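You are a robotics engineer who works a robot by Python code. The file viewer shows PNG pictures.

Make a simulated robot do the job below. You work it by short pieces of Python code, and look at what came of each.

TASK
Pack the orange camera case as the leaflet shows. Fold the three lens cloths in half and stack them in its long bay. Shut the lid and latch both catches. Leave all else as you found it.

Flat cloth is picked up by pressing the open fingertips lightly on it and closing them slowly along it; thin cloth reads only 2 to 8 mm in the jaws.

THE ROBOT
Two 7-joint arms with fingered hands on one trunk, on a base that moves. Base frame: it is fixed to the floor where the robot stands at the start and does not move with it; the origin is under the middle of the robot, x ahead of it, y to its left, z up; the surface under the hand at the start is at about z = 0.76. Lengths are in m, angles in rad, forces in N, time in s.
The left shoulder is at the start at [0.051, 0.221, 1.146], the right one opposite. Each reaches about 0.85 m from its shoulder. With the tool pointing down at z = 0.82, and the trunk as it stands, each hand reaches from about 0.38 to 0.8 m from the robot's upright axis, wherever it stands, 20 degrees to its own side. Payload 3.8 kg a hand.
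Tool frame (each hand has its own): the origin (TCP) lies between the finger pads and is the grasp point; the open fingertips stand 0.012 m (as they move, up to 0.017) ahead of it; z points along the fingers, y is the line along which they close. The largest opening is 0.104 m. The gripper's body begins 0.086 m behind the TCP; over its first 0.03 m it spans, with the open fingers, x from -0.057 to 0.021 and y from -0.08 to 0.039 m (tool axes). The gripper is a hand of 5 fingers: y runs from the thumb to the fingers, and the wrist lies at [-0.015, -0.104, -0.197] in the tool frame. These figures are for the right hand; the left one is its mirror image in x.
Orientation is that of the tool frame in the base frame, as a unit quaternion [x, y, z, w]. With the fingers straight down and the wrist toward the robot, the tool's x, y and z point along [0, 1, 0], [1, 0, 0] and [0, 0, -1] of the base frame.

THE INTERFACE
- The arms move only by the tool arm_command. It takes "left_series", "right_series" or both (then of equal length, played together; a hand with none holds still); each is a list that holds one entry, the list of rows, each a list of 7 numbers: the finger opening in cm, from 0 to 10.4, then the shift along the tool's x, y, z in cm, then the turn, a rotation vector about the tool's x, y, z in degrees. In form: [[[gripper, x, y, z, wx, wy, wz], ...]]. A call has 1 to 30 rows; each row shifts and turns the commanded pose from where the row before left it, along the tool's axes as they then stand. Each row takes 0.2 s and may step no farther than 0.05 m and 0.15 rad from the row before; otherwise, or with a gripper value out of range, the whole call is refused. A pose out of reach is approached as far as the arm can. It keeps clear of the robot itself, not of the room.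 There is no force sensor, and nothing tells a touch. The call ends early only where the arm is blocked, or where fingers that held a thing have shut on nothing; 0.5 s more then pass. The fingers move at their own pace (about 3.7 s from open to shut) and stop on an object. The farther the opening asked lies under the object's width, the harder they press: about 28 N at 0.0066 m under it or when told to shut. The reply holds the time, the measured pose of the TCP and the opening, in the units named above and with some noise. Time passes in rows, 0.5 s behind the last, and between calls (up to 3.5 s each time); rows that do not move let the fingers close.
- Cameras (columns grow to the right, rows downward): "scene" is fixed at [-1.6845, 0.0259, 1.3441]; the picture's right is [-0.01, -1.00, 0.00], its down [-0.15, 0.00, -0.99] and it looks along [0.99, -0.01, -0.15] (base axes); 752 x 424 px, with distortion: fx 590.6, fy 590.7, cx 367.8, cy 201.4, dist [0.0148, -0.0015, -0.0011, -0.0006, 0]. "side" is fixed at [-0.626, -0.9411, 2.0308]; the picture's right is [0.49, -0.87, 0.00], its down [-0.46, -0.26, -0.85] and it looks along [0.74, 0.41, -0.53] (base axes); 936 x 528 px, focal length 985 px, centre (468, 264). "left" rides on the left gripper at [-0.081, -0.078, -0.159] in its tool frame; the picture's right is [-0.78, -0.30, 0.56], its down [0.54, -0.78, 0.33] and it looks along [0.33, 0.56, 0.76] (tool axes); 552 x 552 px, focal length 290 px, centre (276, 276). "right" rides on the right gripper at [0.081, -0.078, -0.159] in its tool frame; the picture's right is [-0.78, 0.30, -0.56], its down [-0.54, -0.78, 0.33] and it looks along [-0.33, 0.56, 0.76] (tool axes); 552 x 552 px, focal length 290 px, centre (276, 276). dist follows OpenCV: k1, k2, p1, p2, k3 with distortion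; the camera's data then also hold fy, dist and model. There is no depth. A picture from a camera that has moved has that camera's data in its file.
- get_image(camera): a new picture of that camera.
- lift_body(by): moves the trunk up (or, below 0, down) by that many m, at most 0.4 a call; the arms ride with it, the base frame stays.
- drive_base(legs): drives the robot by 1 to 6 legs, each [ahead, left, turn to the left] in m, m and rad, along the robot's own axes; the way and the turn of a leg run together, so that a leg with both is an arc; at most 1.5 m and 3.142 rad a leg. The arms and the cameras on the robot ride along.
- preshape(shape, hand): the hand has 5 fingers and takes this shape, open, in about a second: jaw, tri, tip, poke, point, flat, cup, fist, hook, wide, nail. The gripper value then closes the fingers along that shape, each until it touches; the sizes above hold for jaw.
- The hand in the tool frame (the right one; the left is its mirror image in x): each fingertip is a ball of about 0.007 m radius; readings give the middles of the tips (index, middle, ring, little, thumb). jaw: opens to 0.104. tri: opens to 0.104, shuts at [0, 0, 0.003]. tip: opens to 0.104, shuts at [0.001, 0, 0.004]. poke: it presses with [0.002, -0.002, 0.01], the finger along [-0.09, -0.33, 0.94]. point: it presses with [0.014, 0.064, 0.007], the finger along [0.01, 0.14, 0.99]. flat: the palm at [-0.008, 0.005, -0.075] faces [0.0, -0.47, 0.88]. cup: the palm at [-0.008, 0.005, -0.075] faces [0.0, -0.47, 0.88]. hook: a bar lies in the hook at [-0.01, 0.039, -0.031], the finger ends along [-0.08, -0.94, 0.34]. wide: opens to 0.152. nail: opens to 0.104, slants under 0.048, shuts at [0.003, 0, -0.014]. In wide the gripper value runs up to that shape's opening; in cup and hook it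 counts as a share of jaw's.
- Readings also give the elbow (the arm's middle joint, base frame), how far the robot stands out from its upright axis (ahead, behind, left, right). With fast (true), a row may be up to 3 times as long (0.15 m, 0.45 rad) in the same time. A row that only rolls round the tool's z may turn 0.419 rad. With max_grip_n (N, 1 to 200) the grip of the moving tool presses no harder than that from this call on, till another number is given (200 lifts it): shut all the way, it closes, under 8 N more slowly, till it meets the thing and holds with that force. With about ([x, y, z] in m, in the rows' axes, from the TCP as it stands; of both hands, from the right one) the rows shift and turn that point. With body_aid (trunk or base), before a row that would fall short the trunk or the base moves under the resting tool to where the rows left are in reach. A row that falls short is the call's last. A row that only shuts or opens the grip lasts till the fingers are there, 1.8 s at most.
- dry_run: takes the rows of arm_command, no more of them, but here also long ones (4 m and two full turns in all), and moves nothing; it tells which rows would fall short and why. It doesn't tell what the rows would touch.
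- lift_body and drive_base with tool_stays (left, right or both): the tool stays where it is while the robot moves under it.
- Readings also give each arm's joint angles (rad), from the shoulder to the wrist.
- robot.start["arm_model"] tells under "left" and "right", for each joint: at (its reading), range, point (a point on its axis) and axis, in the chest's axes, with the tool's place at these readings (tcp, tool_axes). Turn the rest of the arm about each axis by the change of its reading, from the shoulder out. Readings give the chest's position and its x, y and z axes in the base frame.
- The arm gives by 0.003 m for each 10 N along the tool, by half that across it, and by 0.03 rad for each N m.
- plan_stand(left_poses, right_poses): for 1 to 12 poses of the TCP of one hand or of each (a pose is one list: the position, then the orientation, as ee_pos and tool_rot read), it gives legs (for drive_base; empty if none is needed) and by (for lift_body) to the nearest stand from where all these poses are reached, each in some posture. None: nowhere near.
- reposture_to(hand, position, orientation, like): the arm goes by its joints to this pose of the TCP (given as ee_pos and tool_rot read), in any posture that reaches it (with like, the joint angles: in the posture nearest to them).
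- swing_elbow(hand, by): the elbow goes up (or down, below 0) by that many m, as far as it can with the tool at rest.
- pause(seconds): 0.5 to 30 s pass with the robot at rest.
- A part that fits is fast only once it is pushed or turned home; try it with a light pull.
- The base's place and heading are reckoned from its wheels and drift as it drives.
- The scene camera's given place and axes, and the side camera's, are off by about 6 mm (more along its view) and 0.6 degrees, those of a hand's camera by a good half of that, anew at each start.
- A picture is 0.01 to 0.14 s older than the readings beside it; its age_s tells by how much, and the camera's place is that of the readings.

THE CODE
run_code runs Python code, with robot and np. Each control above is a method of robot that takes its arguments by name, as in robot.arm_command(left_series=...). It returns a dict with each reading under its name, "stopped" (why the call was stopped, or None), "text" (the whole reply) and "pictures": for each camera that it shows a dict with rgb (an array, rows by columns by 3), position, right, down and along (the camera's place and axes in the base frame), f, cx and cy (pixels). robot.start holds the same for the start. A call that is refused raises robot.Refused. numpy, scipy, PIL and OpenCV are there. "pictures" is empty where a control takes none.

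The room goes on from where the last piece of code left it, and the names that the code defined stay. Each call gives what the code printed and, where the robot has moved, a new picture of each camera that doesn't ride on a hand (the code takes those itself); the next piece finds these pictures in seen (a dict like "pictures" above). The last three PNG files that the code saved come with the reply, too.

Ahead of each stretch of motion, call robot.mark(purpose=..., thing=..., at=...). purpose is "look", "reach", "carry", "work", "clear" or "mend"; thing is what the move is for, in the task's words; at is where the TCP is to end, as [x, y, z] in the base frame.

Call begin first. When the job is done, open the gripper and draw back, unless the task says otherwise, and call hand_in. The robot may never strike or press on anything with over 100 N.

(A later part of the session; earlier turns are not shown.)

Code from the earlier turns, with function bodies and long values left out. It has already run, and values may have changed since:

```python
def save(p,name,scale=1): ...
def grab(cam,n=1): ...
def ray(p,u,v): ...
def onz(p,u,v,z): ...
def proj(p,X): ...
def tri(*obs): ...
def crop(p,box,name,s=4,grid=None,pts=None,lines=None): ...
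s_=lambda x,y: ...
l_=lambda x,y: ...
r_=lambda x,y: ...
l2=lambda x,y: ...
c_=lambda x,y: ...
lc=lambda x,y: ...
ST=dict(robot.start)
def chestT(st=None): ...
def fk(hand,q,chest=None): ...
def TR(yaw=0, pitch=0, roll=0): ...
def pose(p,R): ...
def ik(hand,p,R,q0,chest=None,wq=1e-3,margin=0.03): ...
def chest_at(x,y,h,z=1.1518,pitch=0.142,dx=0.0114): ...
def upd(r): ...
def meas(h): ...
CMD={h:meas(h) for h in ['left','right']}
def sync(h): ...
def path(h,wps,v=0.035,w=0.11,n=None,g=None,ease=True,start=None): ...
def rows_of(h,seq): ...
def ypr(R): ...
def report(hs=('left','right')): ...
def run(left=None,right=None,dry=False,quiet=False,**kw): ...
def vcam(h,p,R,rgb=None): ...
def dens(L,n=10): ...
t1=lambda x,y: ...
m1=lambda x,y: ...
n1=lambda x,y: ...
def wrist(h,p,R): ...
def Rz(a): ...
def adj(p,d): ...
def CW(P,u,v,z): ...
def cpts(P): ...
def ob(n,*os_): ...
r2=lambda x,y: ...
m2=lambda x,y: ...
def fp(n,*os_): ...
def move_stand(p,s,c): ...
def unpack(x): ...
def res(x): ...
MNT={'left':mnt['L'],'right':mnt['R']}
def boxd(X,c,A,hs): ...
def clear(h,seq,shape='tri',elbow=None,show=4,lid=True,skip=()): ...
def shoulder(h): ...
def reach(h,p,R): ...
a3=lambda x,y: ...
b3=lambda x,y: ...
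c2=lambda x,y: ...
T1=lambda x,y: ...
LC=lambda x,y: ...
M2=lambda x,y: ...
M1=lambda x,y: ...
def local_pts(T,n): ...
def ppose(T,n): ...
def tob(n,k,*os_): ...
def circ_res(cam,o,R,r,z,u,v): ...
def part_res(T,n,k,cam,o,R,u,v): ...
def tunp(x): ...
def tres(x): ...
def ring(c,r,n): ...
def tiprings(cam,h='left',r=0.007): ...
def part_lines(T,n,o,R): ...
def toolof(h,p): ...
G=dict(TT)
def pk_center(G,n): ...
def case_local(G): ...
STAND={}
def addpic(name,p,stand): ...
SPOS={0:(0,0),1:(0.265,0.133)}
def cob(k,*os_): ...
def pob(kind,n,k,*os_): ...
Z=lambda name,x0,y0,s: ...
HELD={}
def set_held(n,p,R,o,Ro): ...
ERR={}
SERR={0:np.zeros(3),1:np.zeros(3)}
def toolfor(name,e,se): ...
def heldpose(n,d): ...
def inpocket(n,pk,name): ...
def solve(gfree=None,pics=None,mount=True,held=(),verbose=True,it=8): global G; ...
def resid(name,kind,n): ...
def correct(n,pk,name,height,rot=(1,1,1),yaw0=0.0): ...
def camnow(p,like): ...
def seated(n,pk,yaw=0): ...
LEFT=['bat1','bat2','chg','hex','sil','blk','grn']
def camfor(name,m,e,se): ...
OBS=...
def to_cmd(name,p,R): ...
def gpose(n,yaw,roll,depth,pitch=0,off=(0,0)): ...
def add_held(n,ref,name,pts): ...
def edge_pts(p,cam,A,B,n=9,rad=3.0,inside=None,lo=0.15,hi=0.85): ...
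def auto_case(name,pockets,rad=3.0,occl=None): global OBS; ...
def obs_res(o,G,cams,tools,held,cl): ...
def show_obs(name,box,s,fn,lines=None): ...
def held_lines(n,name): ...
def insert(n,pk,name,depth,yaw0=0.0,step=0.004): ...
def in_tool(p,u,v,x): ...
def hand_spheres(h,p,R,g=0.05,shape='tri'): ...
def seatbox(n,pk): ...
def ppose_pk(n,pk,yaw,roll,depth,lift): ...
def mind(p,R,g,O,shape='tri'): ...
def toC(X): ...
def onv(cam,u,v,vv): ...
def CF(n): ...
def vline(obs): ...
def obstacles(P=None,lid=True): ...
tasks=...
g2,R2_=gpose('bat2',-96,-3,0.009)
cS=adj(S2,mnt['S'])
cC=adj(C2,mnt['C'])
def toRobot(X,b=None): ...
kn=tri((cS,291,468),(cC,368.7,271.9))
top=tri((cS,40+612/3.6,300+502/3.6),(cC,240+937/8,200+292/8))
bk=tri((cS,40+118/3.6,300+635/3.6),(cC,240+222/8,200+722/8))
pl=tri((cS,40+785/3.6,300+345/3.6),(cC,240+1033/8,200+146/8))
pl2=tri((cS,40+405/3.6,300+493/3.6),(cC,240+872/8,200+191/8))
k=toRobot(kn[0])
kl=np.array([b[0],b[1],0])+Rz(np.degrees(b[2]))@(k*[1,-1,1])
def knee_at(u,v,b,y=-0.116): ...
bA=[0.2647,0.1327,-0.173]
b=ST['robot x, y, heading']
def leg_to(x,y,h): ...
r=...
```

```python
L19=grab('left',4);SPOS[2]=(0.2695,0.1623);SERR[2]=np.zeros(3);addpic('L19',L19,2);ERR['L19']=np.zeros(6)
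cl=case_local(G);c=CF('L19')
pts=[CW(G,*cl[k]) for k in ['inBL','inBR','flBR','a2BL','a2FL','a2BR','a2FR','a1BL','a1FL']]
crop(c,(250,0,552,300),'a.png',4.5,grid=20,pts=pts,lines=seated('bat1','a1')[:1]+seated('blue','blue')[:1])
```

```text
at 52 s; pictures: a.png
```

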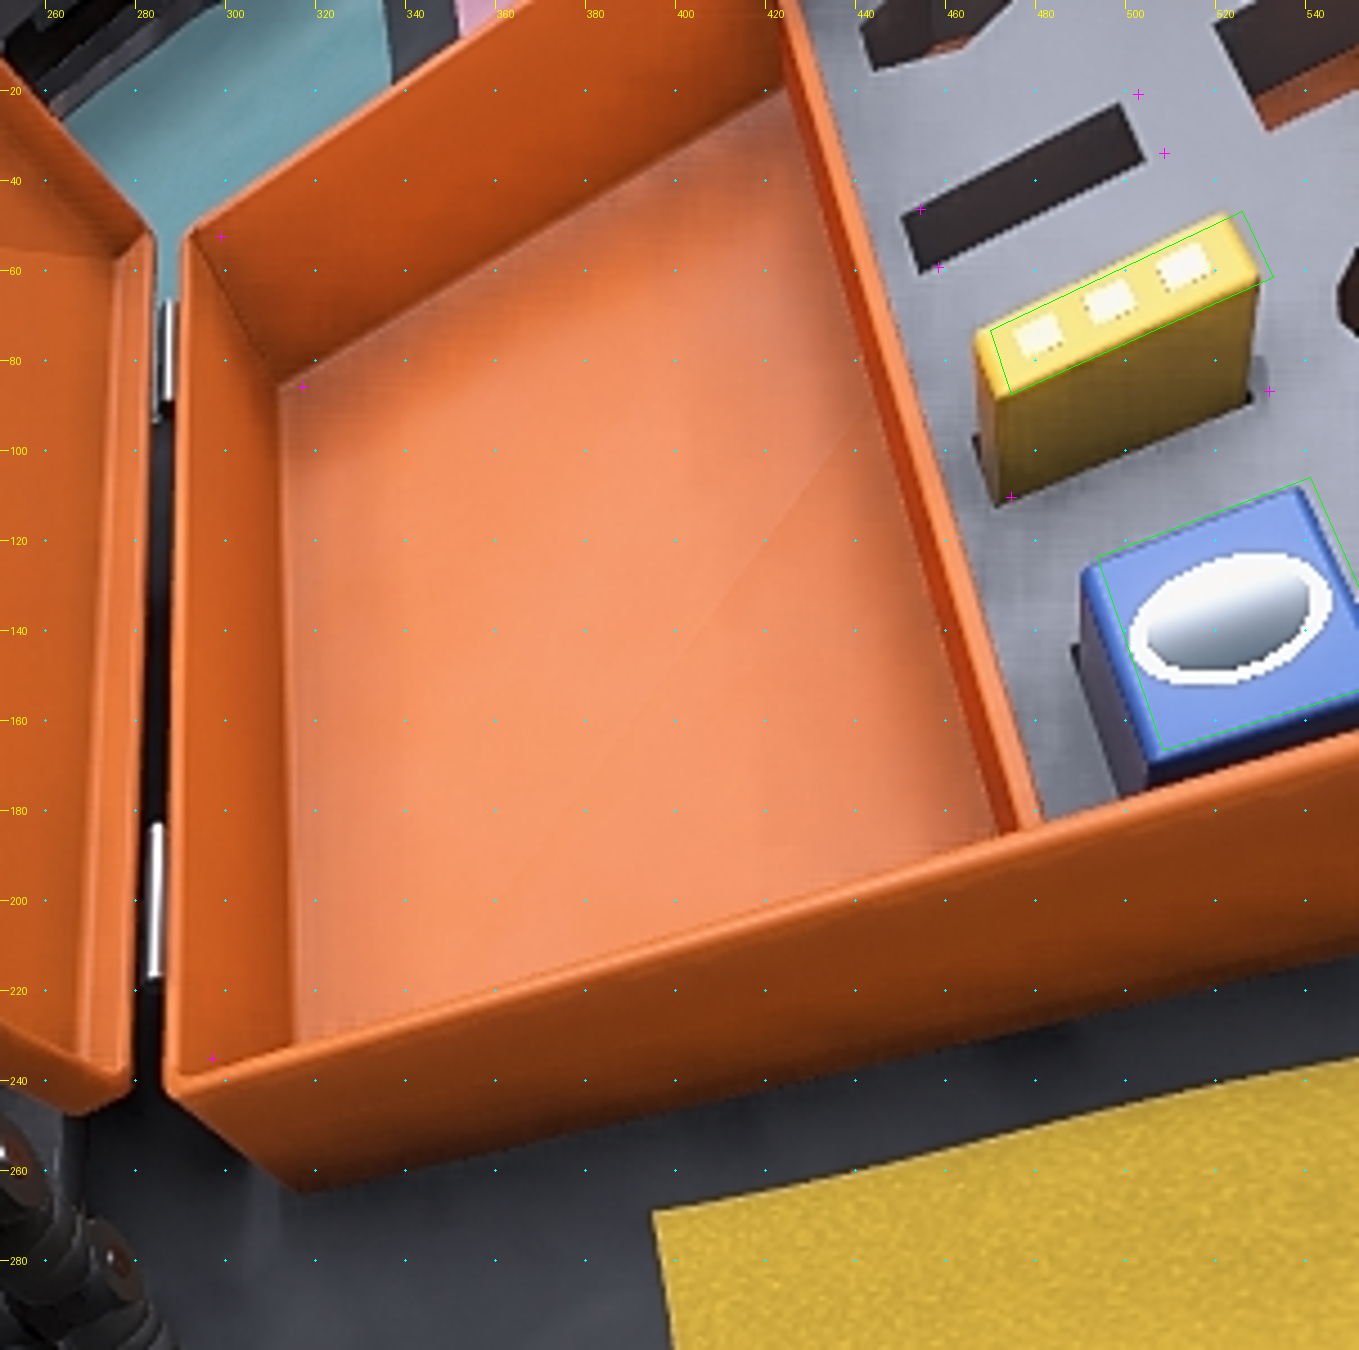

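```python
a=Z('L19',250,0,4.5)
cob('a2BL',a(918,276));cob('a2BR',a(900,216));cob('a2FR',a(1119,100));cob('a2FL',a(1148,159));cob('a1BL',a(997,508));cob('a1FL',a(1254,401));cob('hex1',a(874,73));cob('chgBL',a(1269,132));cob('chgBR',a(1212,26));cob('flBR',a(279,387));cob('inBR',a(191,236));cob('inBL',a(182,1076));cob('blueBR',a(1070,648))
solve(gfree=[],pics=['L19'],mount=False,it=4);print(SERR[2],ERR['L19'])
cp,cR=to_cmd('L19',g2+[0.002,0.012,0.035],R2_);print(cp)
s=path('left',[((0.955,0.425,0.86),TR(-92,0,-3)),(cp,cR)],v=0.03,g=3.0)
if run(s,dry=True):
    run(s);L20=grab('left',6);addpic('L20',L20,2);ERR['L20']=ERR['L19'].copy()
    crop(CF('L20'),(170,200,450,440),'a.png',5,grid=20,pts=[ppose(G,n)[0]+ppose(G,n)[1]@local_pts(G,n)['c'] for n in LEFT])
```

```text
rms 11.56 bad [(('', 'hex1', 'L19'), [19.8, -5.5]), (('', 'flBR', 'L19'), [0.1, 1.1]), (('', 'inBR', 'L19'), [1.0, 0.9]), (('', 'inBL', 'L19'), [1.0, 0.4])]
[-0.0017 -0.0036 -0.0049] [-0.0009  0.0098 -0.0009  0.0031  0.0007  0.004 ]
[0.9699 0.3686 0.844 ]
DRY 8 rows: every row is in reach
NOTE ["left joints allow a turn about the tool's z of: [0.175, -4.014]"]
left pos [0.9699 0.3684 0.843 ] ypr [-95.3   0.3  -2.6] err [ 0.  -0.2 -1. ] [-0.2 -0.2 -0.3] grip 0.0292 q [ 0.97  0.99 -0.39  0.7   1.58 -1.66 -1.59] elbow [0.6751, 0.454, 1.0511]
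t 54.1 base [0.2694, 0.1623, -0.548] chest [0.2798, 0.157, 1.1514] stopped None
at 54 s; pictures: scene, side, a.png
```

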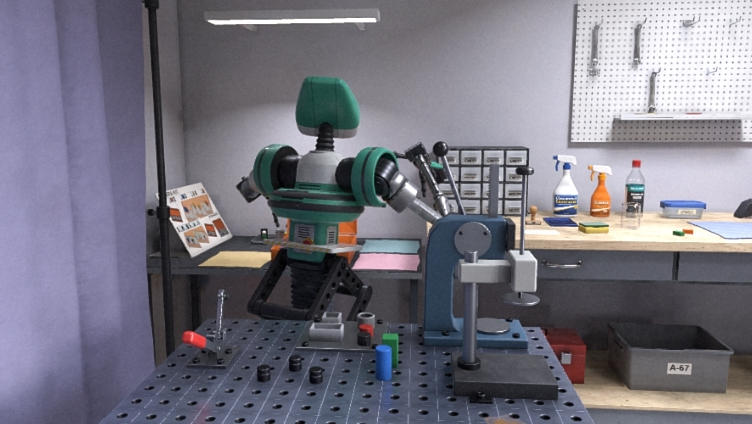

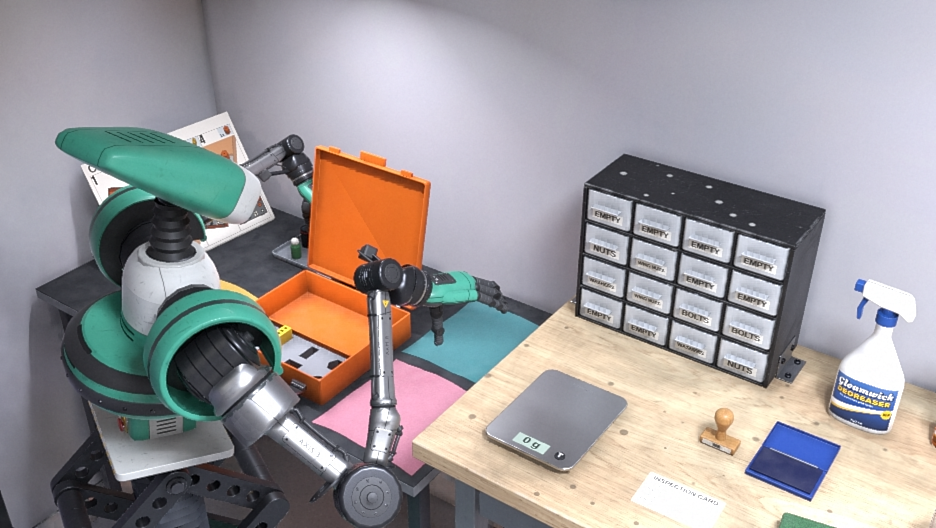

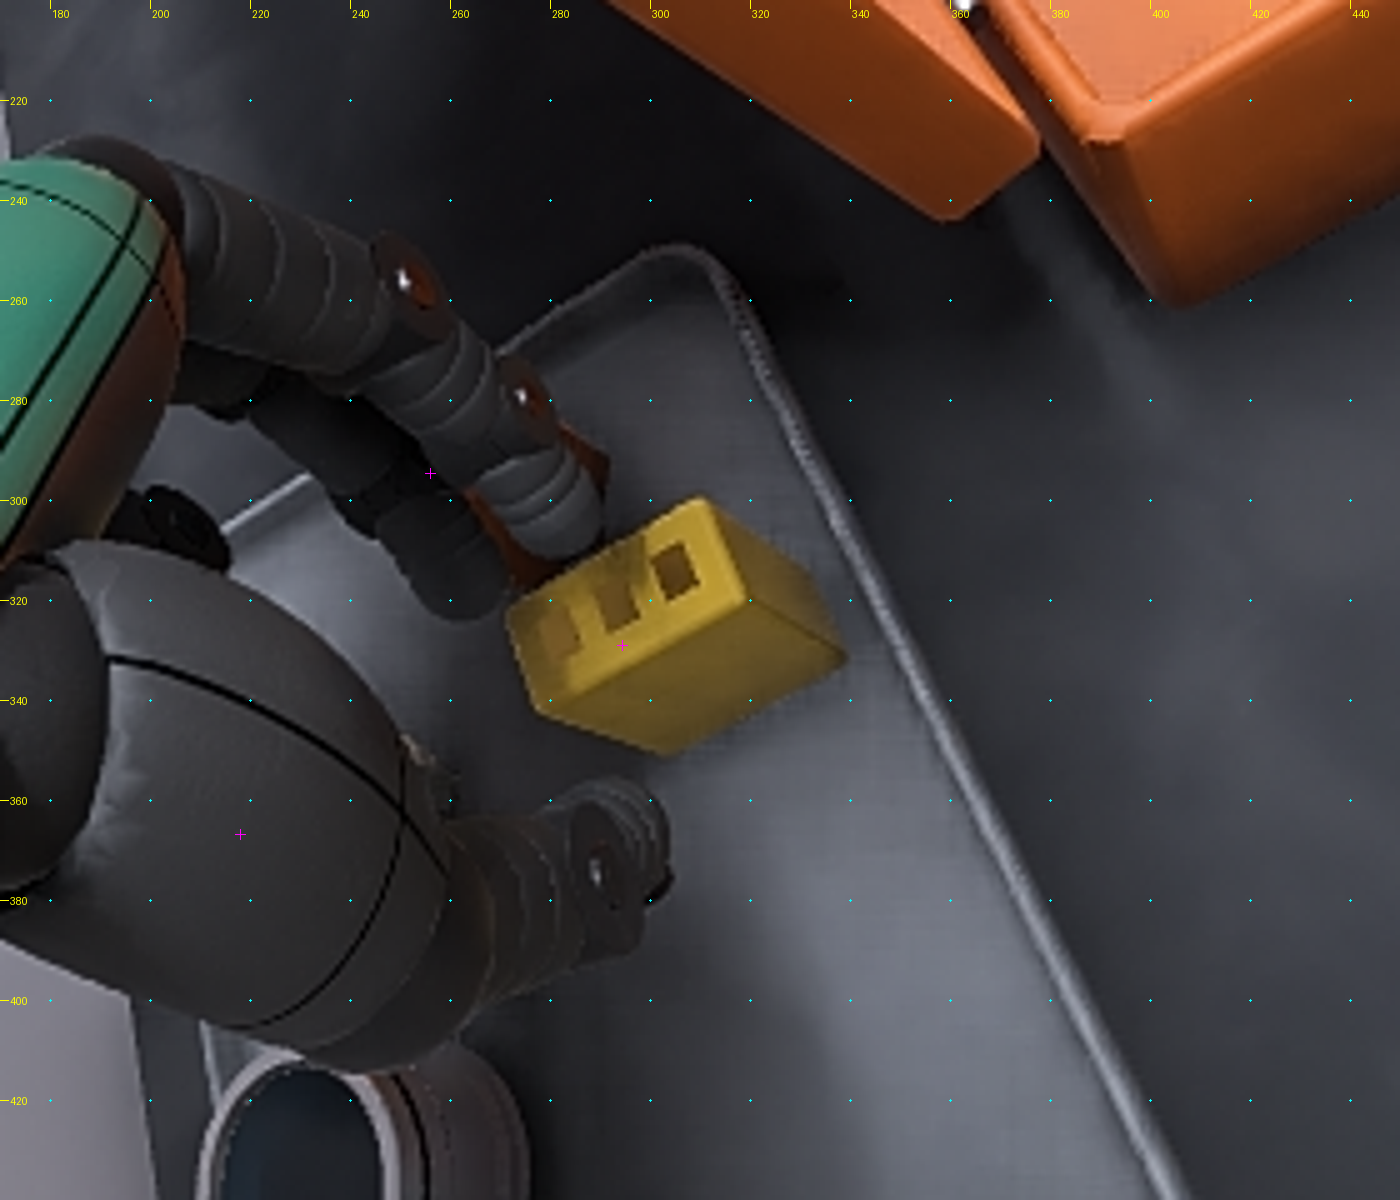

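```python
OBS=[(o[:2]+('hex0',)+o[3:] if o[2]=='hex1' and o[3]=='L19' else o) for o in OBS]
a=Z('L20',170,200,5)
pob('tray','bat2','BR',a(503,606));pob('tray','bat2','FR',a(705,492));pob('tray','bat2','FL',a(748,597));pob('tray','bat2','BL',a(535,714));pob('tray','bat2','FLb',a(851,657));pob('tray','bat2','BLb',a(667,759));pob('tray','bat2','c',a(615,603));pob('tray','hex','v3b',a(611,460))
pob('tray','sil','top',a(196,1170),a(398,1165),a(240,1072));cob('inBL',a(1112,110))
solve(gfree=[],pics=['L19','L20'],mount=False,it=5);print(SERR[2],ERR['L20'])
show_obs('L20',(150,100,500,552),3,'a.png',sum([part_lines(G,n,*ppose(G,n)) for n in ['bat2','sil','blk','grn','hex']],[]))
gp,gR=gpose('bat2',G['bat2_a']-90,-3,0.009);cp,cR=to_cmd('L20',gp,gR);print(gp,cp,ypr(cR),reach('left',cp,cR))
```

```text
rms 1.23 bad [(('', 'flBR', 'L19'), [0.6, 1.0]), (('', 'inBR', 'L19'), [1.5, 0.9]), (('', 'inBL', 'L19'), [1.2, 0.0]), (('bat2', 'FLb', 'L20'), [0.4, 1.0]), (('', 'inBL', 'L20'), [2.3, -4.4])]
[ 0.0005 -0.0029 -0.0005] [-0.0035  0.0095 -0.0004  0.0032  0.0022  0.0002]
[0.9646 0.3488 0.8016] [0.9665 0.3479 0.8055] [-95.8179   0.4344  -2.6207] 0.604
at 54 s; pictures: a.png
```

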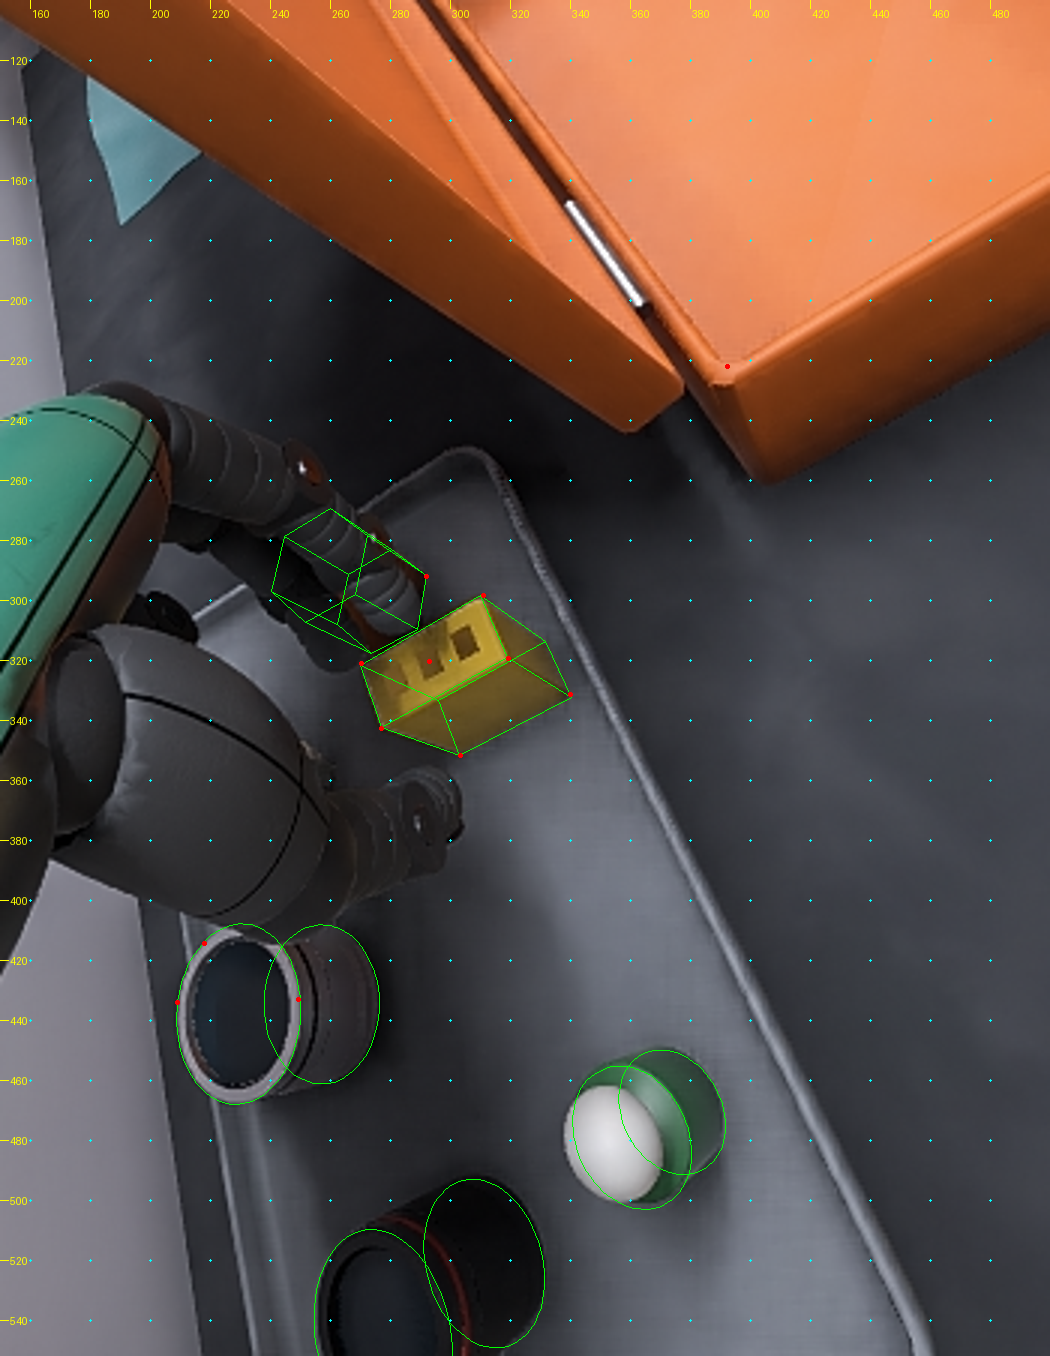

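```python
OBS=[o for o in OBS if not(o[2]=='inBL' and o[3]=='L20')]
s=path('left',[(cp+[0,0.001,0.016],cR),(cp,cR)],v=0.014,g=2.9)
clear('left',s)
run(s);L21=grab('left',6);addpic('L21',L21,2);ERR['L21']=ERR['L20'].copy()
crop(CF('L21'),(230,270,380,400),'a.png',9,grid=20,lines=part_lines(G,'bat2',*ppose(G,'bat2'))[:1])
def offs(n,name,yaw):
    k='bat' if n.startswith('bat') else n
    p,R=toolfor(name,ERR[name],SERR);return (ppose(G,n)[0]+[0,0,G[k+'_h']]-(p+R@np.array([0,0,0.0035])))@Rz(yaw)
print(offs('bat2','L21',-96))
```

```text
clear: [('lid', np.float64(0.032), 'back', 1), ('wall', np.float64(0.078), 'wrist', 4), ('wB', np.float64(0.082), 'finger', 4), ('wL', np.float64(0.082), 'finger', 4)]
NOTE ["left joints allow a turn about the tool's z of: [0.175, -3.84]"]
left pos [0.9659 0.3471 0.8038] ypr [-95.8   0.7  -2.7] err [-0.6 -0.8 -1.7] [-0.3 -0.1  0. ] grip 0.0296 q [ 0.93  0.93 -0.39  0.68  1.57 -1.6  -1.62] elbow [0.674, 0.442, 1.0351]
t 55.5 base [0.2694, 0.1623, -0.548] chest [0.2799, 0.1568, 1.1514] stopped None
[-0.0027  0.0006  0.0104]
at 56 s; pictures: scene, side, a.png
```

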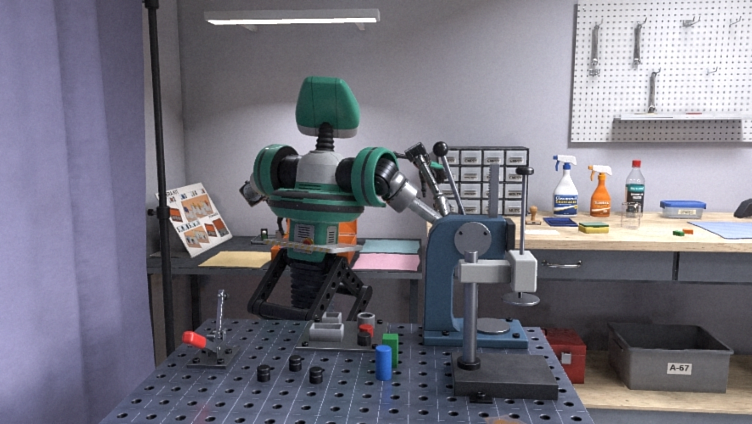

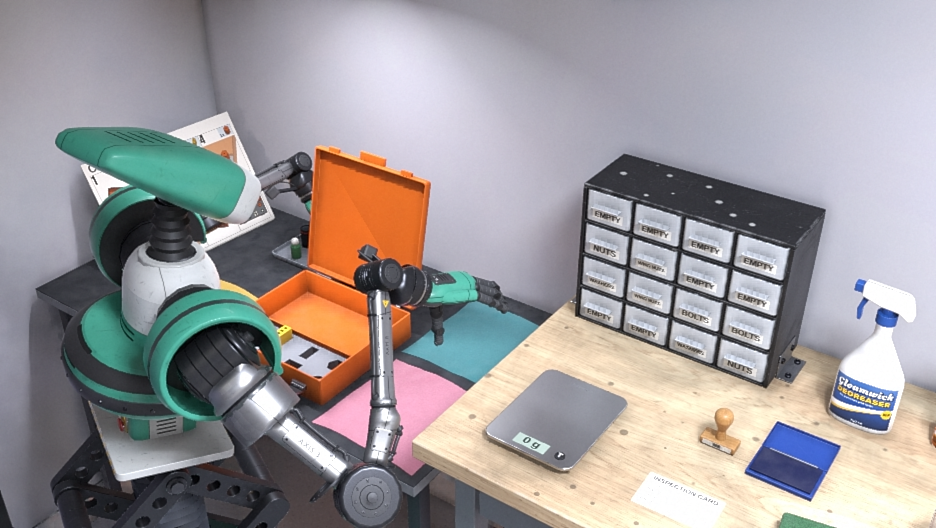

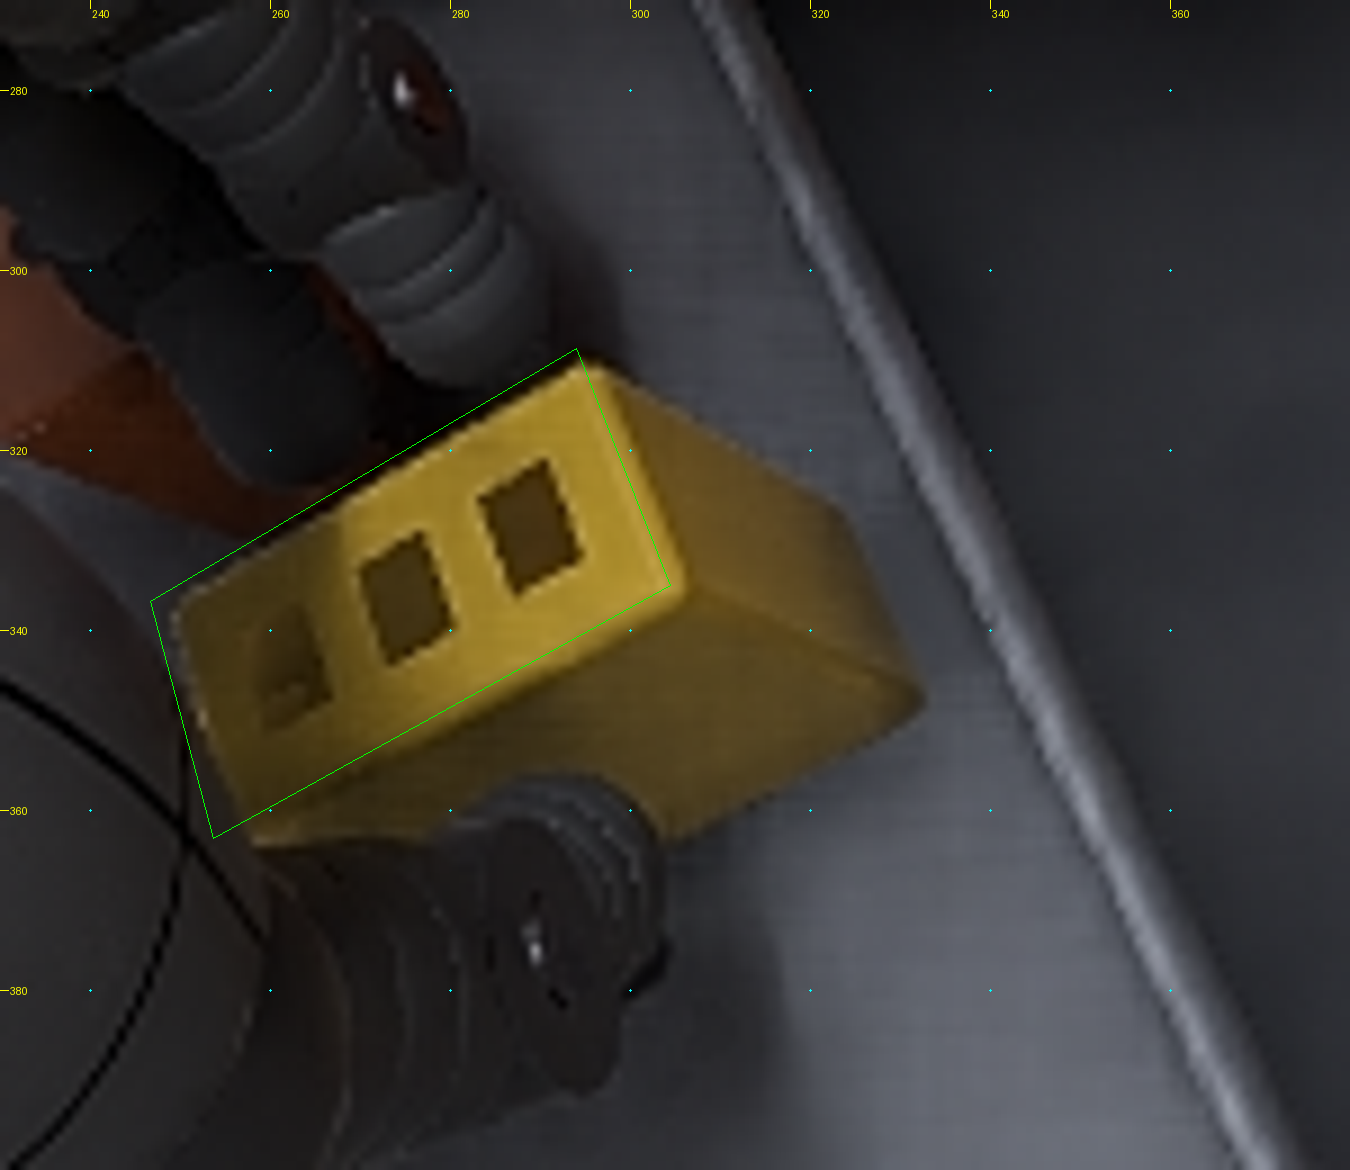

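```python
a=Z('L21',230,270,9)
pob('tray','bat2','BR',a(168,606));pob('tray','bat2','FR',a(598,356));pob('tray','bat2','FL',a(692,598));pob('tray','bat2','FLb',a(929,699));pob('tray','bat2','FRb',a(845,510));pob('tray','bat2','c',a(406,599))
solve(gfree=[],pics=['L20','L21'],mount=False,it=4);o=offs('bat2','L21',-96);print(o)
cp=cp+Rz(-96)@np.array([o[0],o[1]*0.5,0])
run([(cp,cR,2.9),(cp,cR,2.9),(cp,cR,0),(cp,cR,0)],max_grip_n=10);print(ST['left_fingertips'])
L22=grab('left',6);crop(L22,(230,270,380,400),'a.png',9,grid=20)
if 0.014<ST['left_grip_width']<0.023:
    pk_,Rp=ppose_pk('bat2','a2',-90,-3,0.009,0.05);pk_=pk_+[0.002,0.003,0.002]
    robot.mark(purpose='carry',thing='second yellow battery',at=pk_.tolist())
    s=path('left',[(cp+[0.001,0.006,0.025],cR),(cp+[-0.012,0.05,0.058],cR),((0.88,0.425,0.875),cR),((0.78,0.36,0.878),Rp),((0.69,0.21,0.872),Rp),(pk_,Rp)],v=0.035,g=0)
    clear('left',[(a_,b_,2) for a_,b_,_ in s])
    run(s,dry=True)
```

```text
rms 1.42 bad [(('bat2', 'FLb', 'L20'), [0.4, 1.0]), (('bat2', 'FLb', 'L21'), [0.8, 1.6])]
[-0.0031  0.0001  0.0089]
NOTE ["left joints allow a turn about the tool's z of: [0.175, -3.84]"]
left pos [0.9668 0.3507 0.804 ] ypr [-95.7   0.6  -2.7] err [-0.1 -0.2 -1.5] [-0.2 -0.1 -0.1] grip 0.0163 q [ 0.93  0.93 -0.39  0.67  1.57 -1.6  -1.63] elbow [0.6741, 0.442, 1.0361]
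t 57.8 base [0.2694, 0.1623, -0.548] chest [0.2799, 0.1568, 1.1514] stopped None
[[-0.0078, 0.0151, 0.004], [0.0089, 0.0151, 0.0036], [0.0238, -0.0072, -0.0621], [0.0361, -0.0065, -0.0662], [-0.0004, -0.0146, 0.0038]]
clear: [('lid', np.float64(0.031), 'knuckle', 1), ('wL', np.float64(0.049), 'finger', 7), ('div', np.float64(0.05), 'finger', 15), ('bat1', np.float64(0.053), 'thumb', 14)]
DRY 16 rows: every row is in reach
at 58 s; pictures: scene, side, a.png
```

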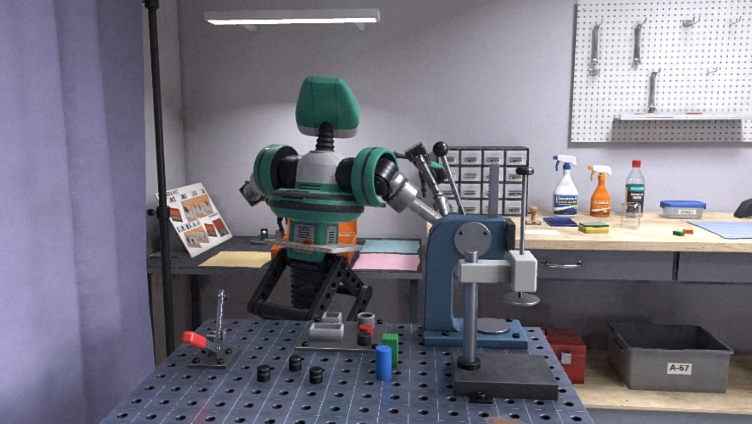

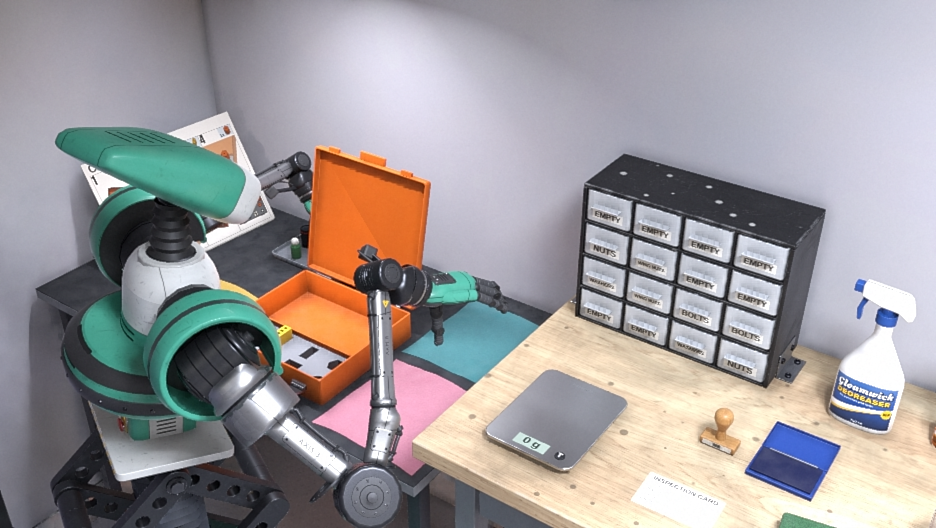

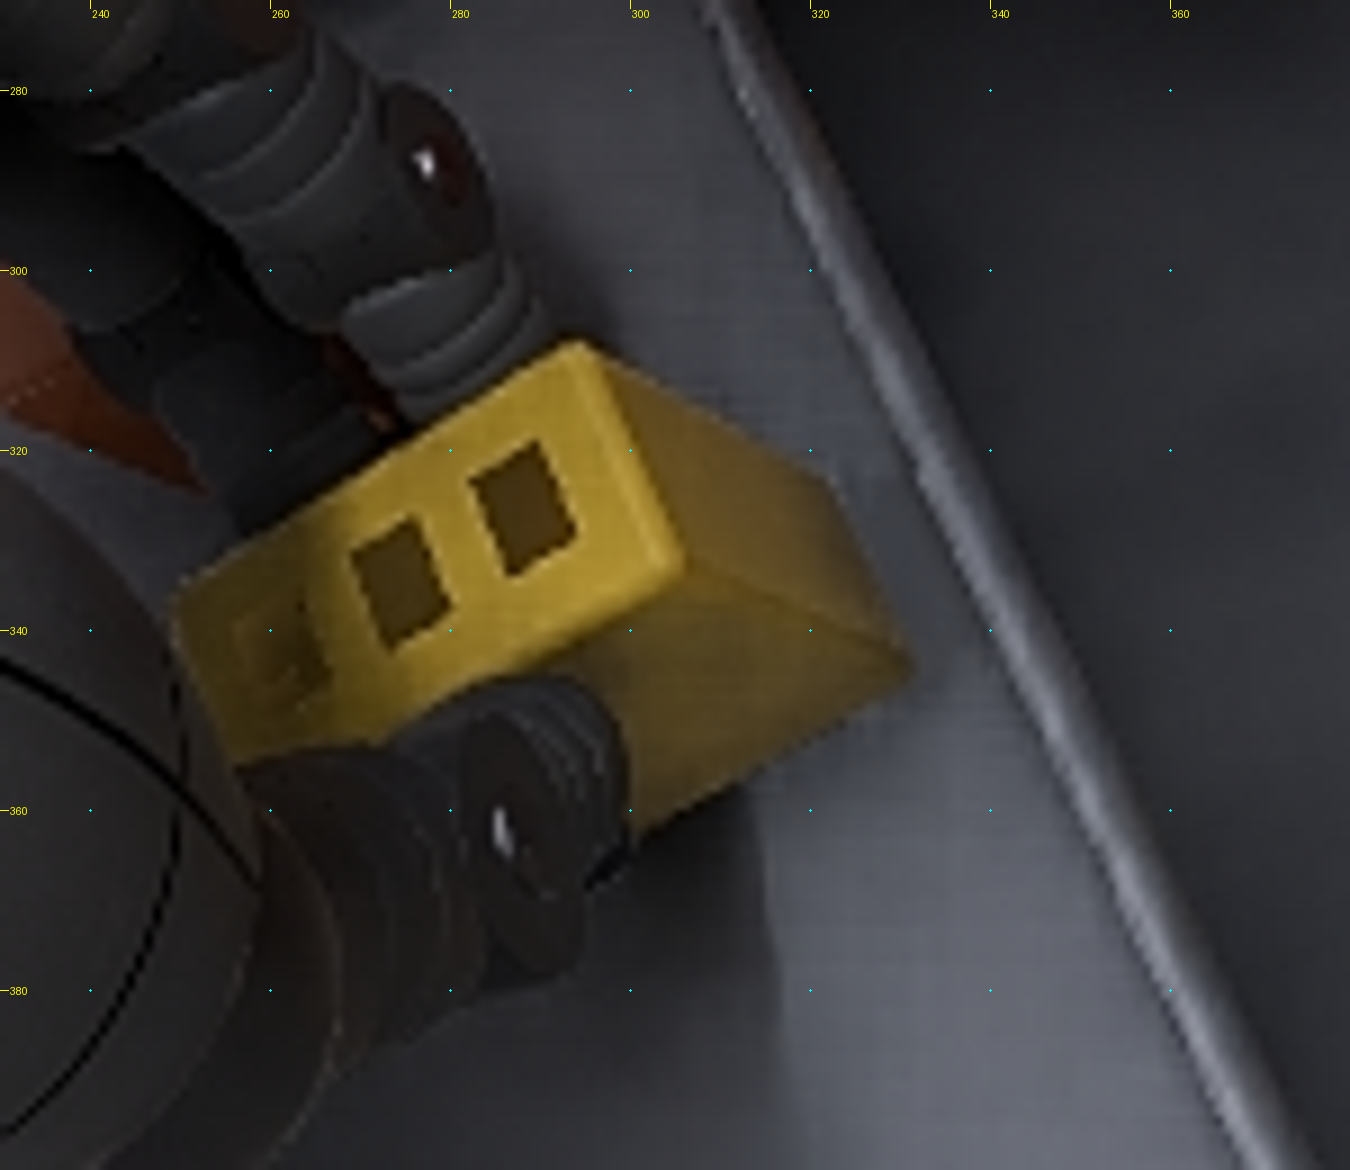

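```python
run(s);L23=grab('left',6);addpic('L23',L23,2);ERR['L23']=ERR['L20'].copy()
cl=case_local(G)
crop(CF('L23'),(220,180,500,480),'a.png',5,grid=20,pts=[CW(G,*cl[k]) for k in cl if k[:2] in('a2','ch','he') and k[-1]!='b'])
```

```text
NOTE ["left joints allow a turn about the tool's z of: [3.142, -0.349]"]
left pos [0.6538 0.173  0.8547] ypr [-95.9  -0.1  -3.3] err [-0.4 -0.6 -0.2] [ 0.1 -0.3 -0.1] grip 0.0163 q [-0.31  1.11  0.23  2.39  1.46 -1.16 -0.53] elbow [0.541, 0.5663, 1.0228]
t 62.0 base [0.2694, 0.1623, -0.548] chest [0.2797, 0.157, 1.152] stopped None
at 62 s; pictures: scene, side, a.png
```

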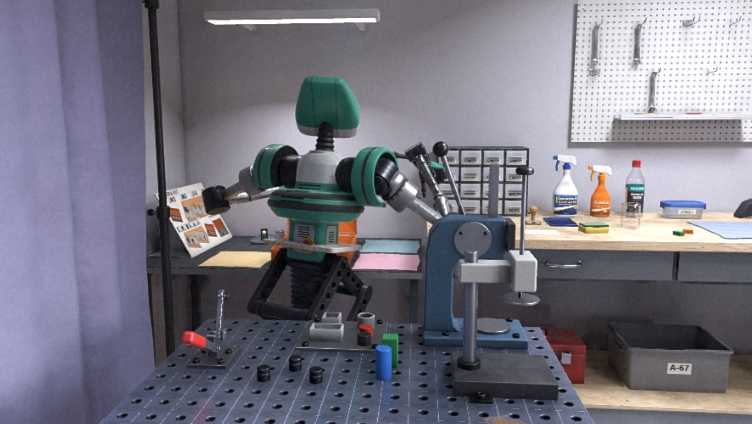

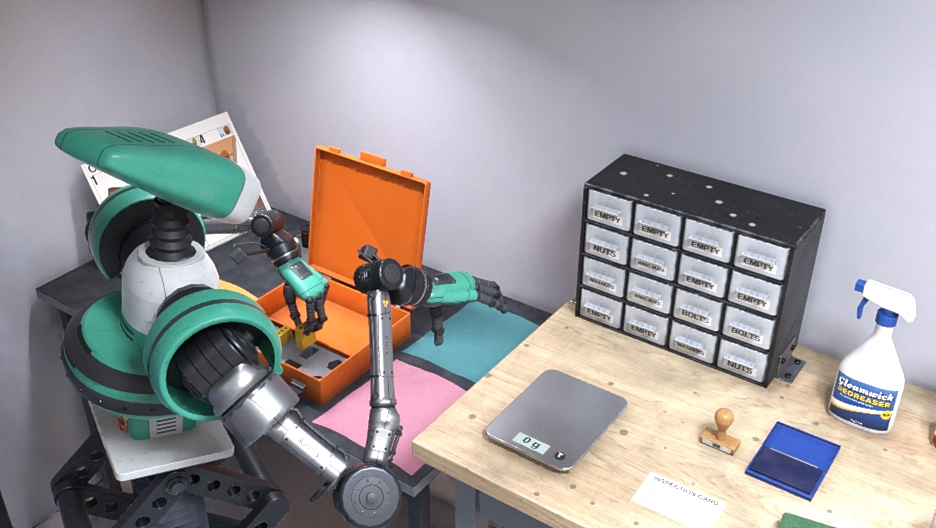

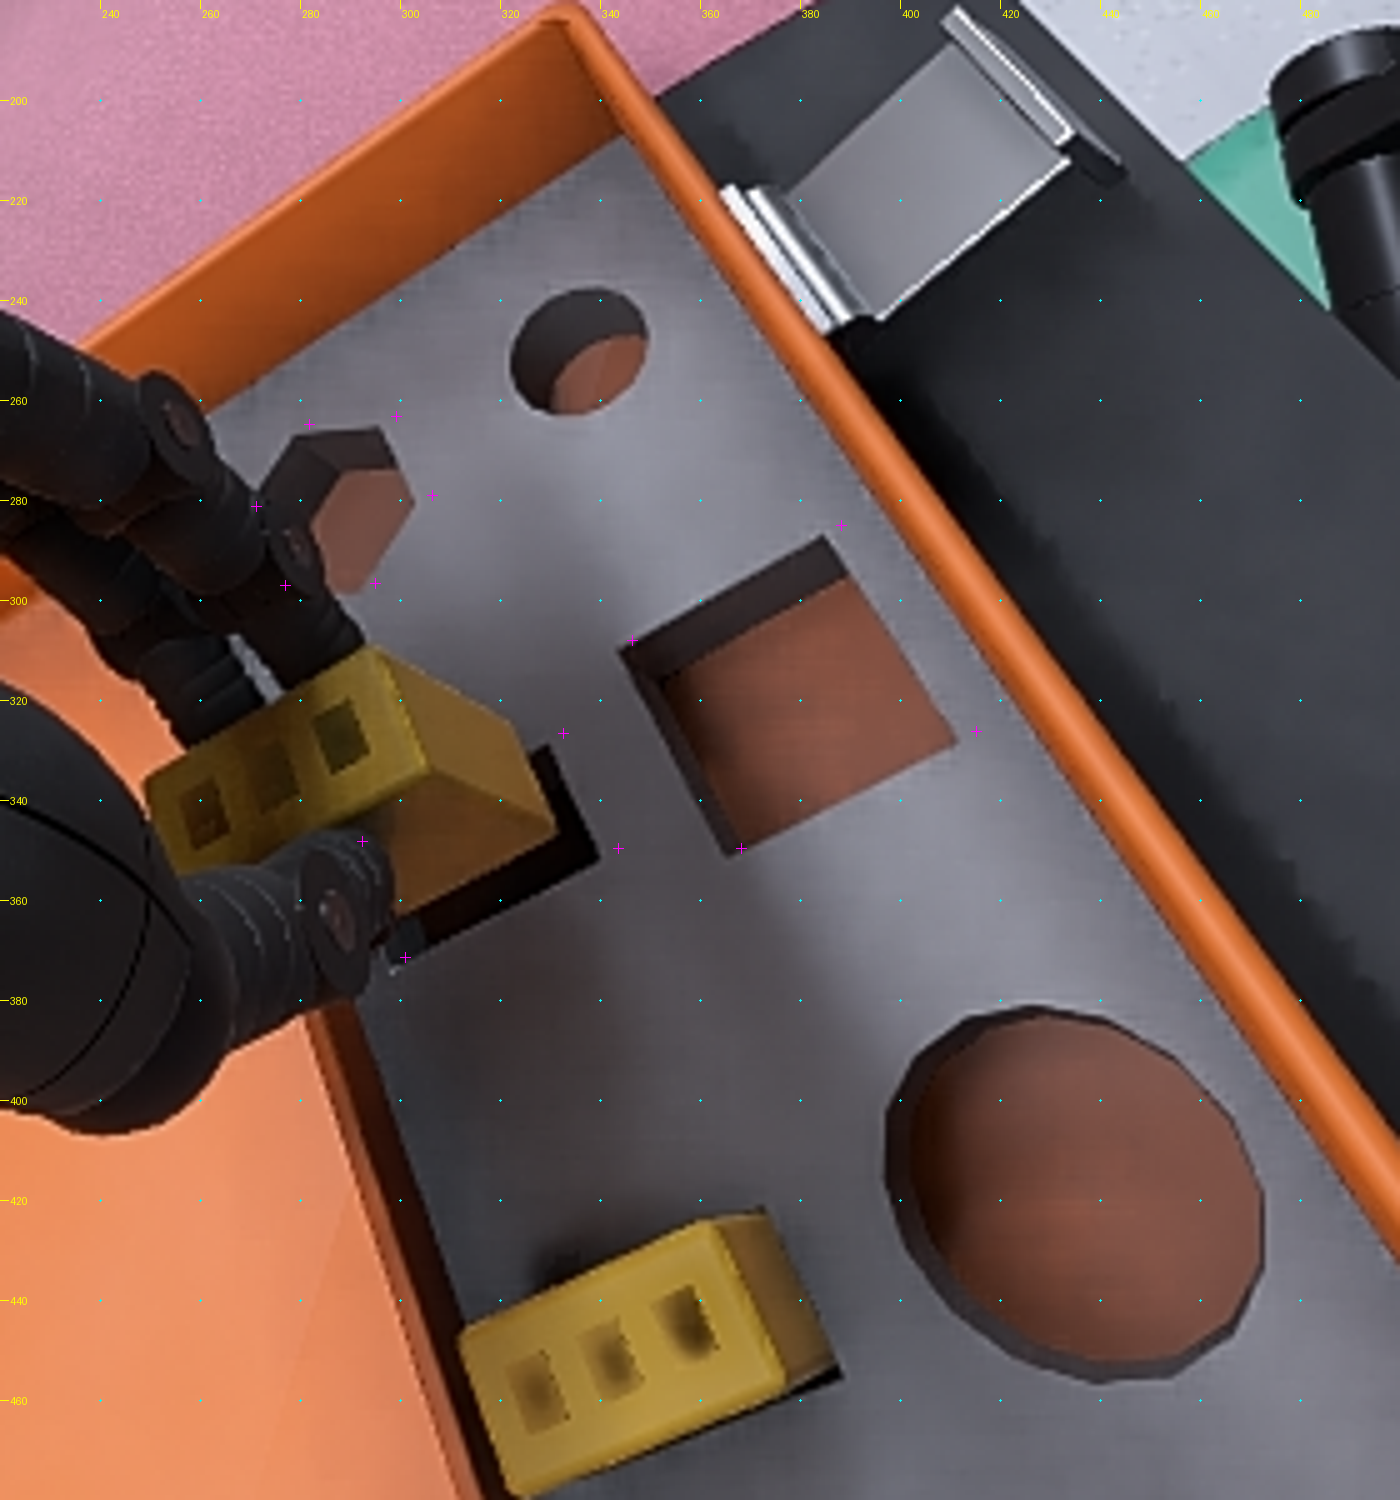

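```python
a=Z('L23',220,180,5)
cob('chgBR',a(616,652));cob('chgFR',a(824,533));cob('chgFL',a(960,743));cob('chgBL',a(728,861));cob('a2FR',a(551,742));cob('a2FL',a(602,858));cob('hex3',a(381,426));cob('hex2',a(416,502));cob('hex4',a(292,436));cob('a1FL',a(846,1378))
solve(gfree=[],pics=['L23'],mount=False,it=4)
ad=auto_case('L23',['sil','grn','chg']);print(len(ad))
solve(held=['blue','bat1'],it=4);print({k:round(G[k],4) for k in ['fo','zt','zf','al','aw','ql','qw','hr','gr','sr','kr','r0','r1','c0','cs','bat_l','bat_w','fl']},MNT['left'],SERR)
set_held('bat2',*toolfor('L21',ERR['L21'],SERR),*ppose(G,'bat2'));HELD['bat2']['o']+=np.array([0,0.002,0])
add_held('bat2','L21','L23',{k:a(*v)[1:] for k,v in dict(BR=(141,779),FR=(376,643),FL=(432,768),FLb=(560,831),FRb=(511,722),c=(272,775)).items()})
solve(gfree=[],pics=['L21','L23'],held=['bat2'],mount=False,it=5);print(HELD['bat2']['d'],inpocket('bat2','a2','L23'))
pn,Rn=correct('bat2','a2','L23',0.004,rot=(0.8,0.8,1));print(pn-CMD['left'][0],ypr(Rn))
```

```text
rms 0.9 bad []
39
rms 0.93 bad [(('', 'blueFR', 'L0'), [0.9, 0.6]), (('', 'hex3', 'L0'), [-0.4, 1.1]), (('', 'flBL', 'L6'), [-3.0, 0.4]), (('', 'flBR', 'L6'), [-1.5, -0.1]), (('', 'inBR', 'L7'), [1.0, -0.1]), (('blk', 'top', 'L7'), [-1.5]), (('blue', 'FR', 'L4'), [-0.5, -1.6]), (('bat2', 'BLb', 'L11'), [-1.9, -2.0]), (('', 'chgBLb', 'L14'), [-0.5, -1.3]), (('', 'flBR', 'L19'), [0.5, 1.0]), (('', 'inBR', 'L19'), [1.2, 0.7]), (('bat2', 'FLb', 'L20'), [0.5, 0.9]), (('bat2', 'FLb', 'L21'), [0.8, 1.5])]
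{'fo': np.float64(0.0263), 'zt': np.float64(0.7583), 'zf': np.float64(0.7617), 'al': np.float64(0.0414), 'aw': np.float64(0.0215), 'ql': np.float64(0.0387), 'qw': np.float64(0.0387), 'hr': np.float64(0.0199), 'gr': np.float64(0.0133), 'sr': np.float64(0.022), 'kr': np.float64(0.017), 'r0': np.float64(0.0317), 'r1': np.float64(0.0894), 'c0': np.float64(0.0422), 'cs': np.float64(0.0747), 'bat_l': np.float64(0.0391), 'bat_w': np.float64(0.0189), 'fl': np.float64(0.0039)} [ 0.0071  0.0019  0.0027 -0.001  -0.0028 -0.0006] {0: array([0.0008, 0.0018, 0.0027]), 1: array([0., 0., 0.]), 2: array([-0.0006, -0.0008, -0.0018])}
rms 0.89 bad [(('bat2', 'FLb', 'L21'), [0.6, 1.5])]
[-0.007   0.0066 -0.0133  0.0005 -0.0002  0.0003] (array([-0.0035,  0.003 ,  0.0255]), array([0.3467, 0.1953, 0.2297]))
[ 0.0033 -0.0033 -0.0214] [-96.1569   0.2734  -2.8392]
at 62 s; pictures: none, as the robot has not moved
```

```python
def lower_check(n,pk,prev,name,pockets,ref,rot=(0.8,0.8,1),yaw0=0.0,occl=None,box=(230,250,430,430),h=0.004):
    pn,Rn=correct(n,pk,prev,h,rot=rot,yaw0=yaw0)
    run(path('left',[(pn+[0,0,0.01],Rn),(pn,Rn)],v=0.011,g=0))
    p=grab('left',6);addpic(name,p,STAND[prev]);ERR[name]=ERR[prev].copy()
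    ad=auto_case(name,pockets,occl=occl);print(len(ad))
    solve(gfree=[],pics=[ref,prev,name],held=[n],mount=False,it=4);print(inpocket(n,pk,name))
    show_obs(name,box,6,'b.png',held_lines(n,name));return p
L24=lower_check('bat2','a2','L23','L24',['chg','sil','grn'],'L21',box=(230,210,460,440))
```

```text
NOTE ["left joints allow a turn about the tool's z of: [3.142, -0.349]"]
left pos [0.6581 0.1704 0.8328] ypr [-96.    0.5  -2.8] err [ 0.5  0.1 -0.6] [-0.2 -0.  -0.2] grip 0.0163 q [-0.3   1.1   0.16  2.35  1.42 -1.11 -0.57] elbow [0.5399, 0.5651, 1.018]
t 63.1 base [0.2694, 0.1623, -0.548] chest [0.2797, 0.1569, 1.152] stopped None
44
rms 0.74 bad [(('bat2', 'FLb', 'L21'), [0.6, 1.4])]
(array([ 0.0012, -0.0001,  0.0043]), array([-0.2058, -0.369 ,  0.2607]))
at 63 s; pictures: scene, side, b.png
```

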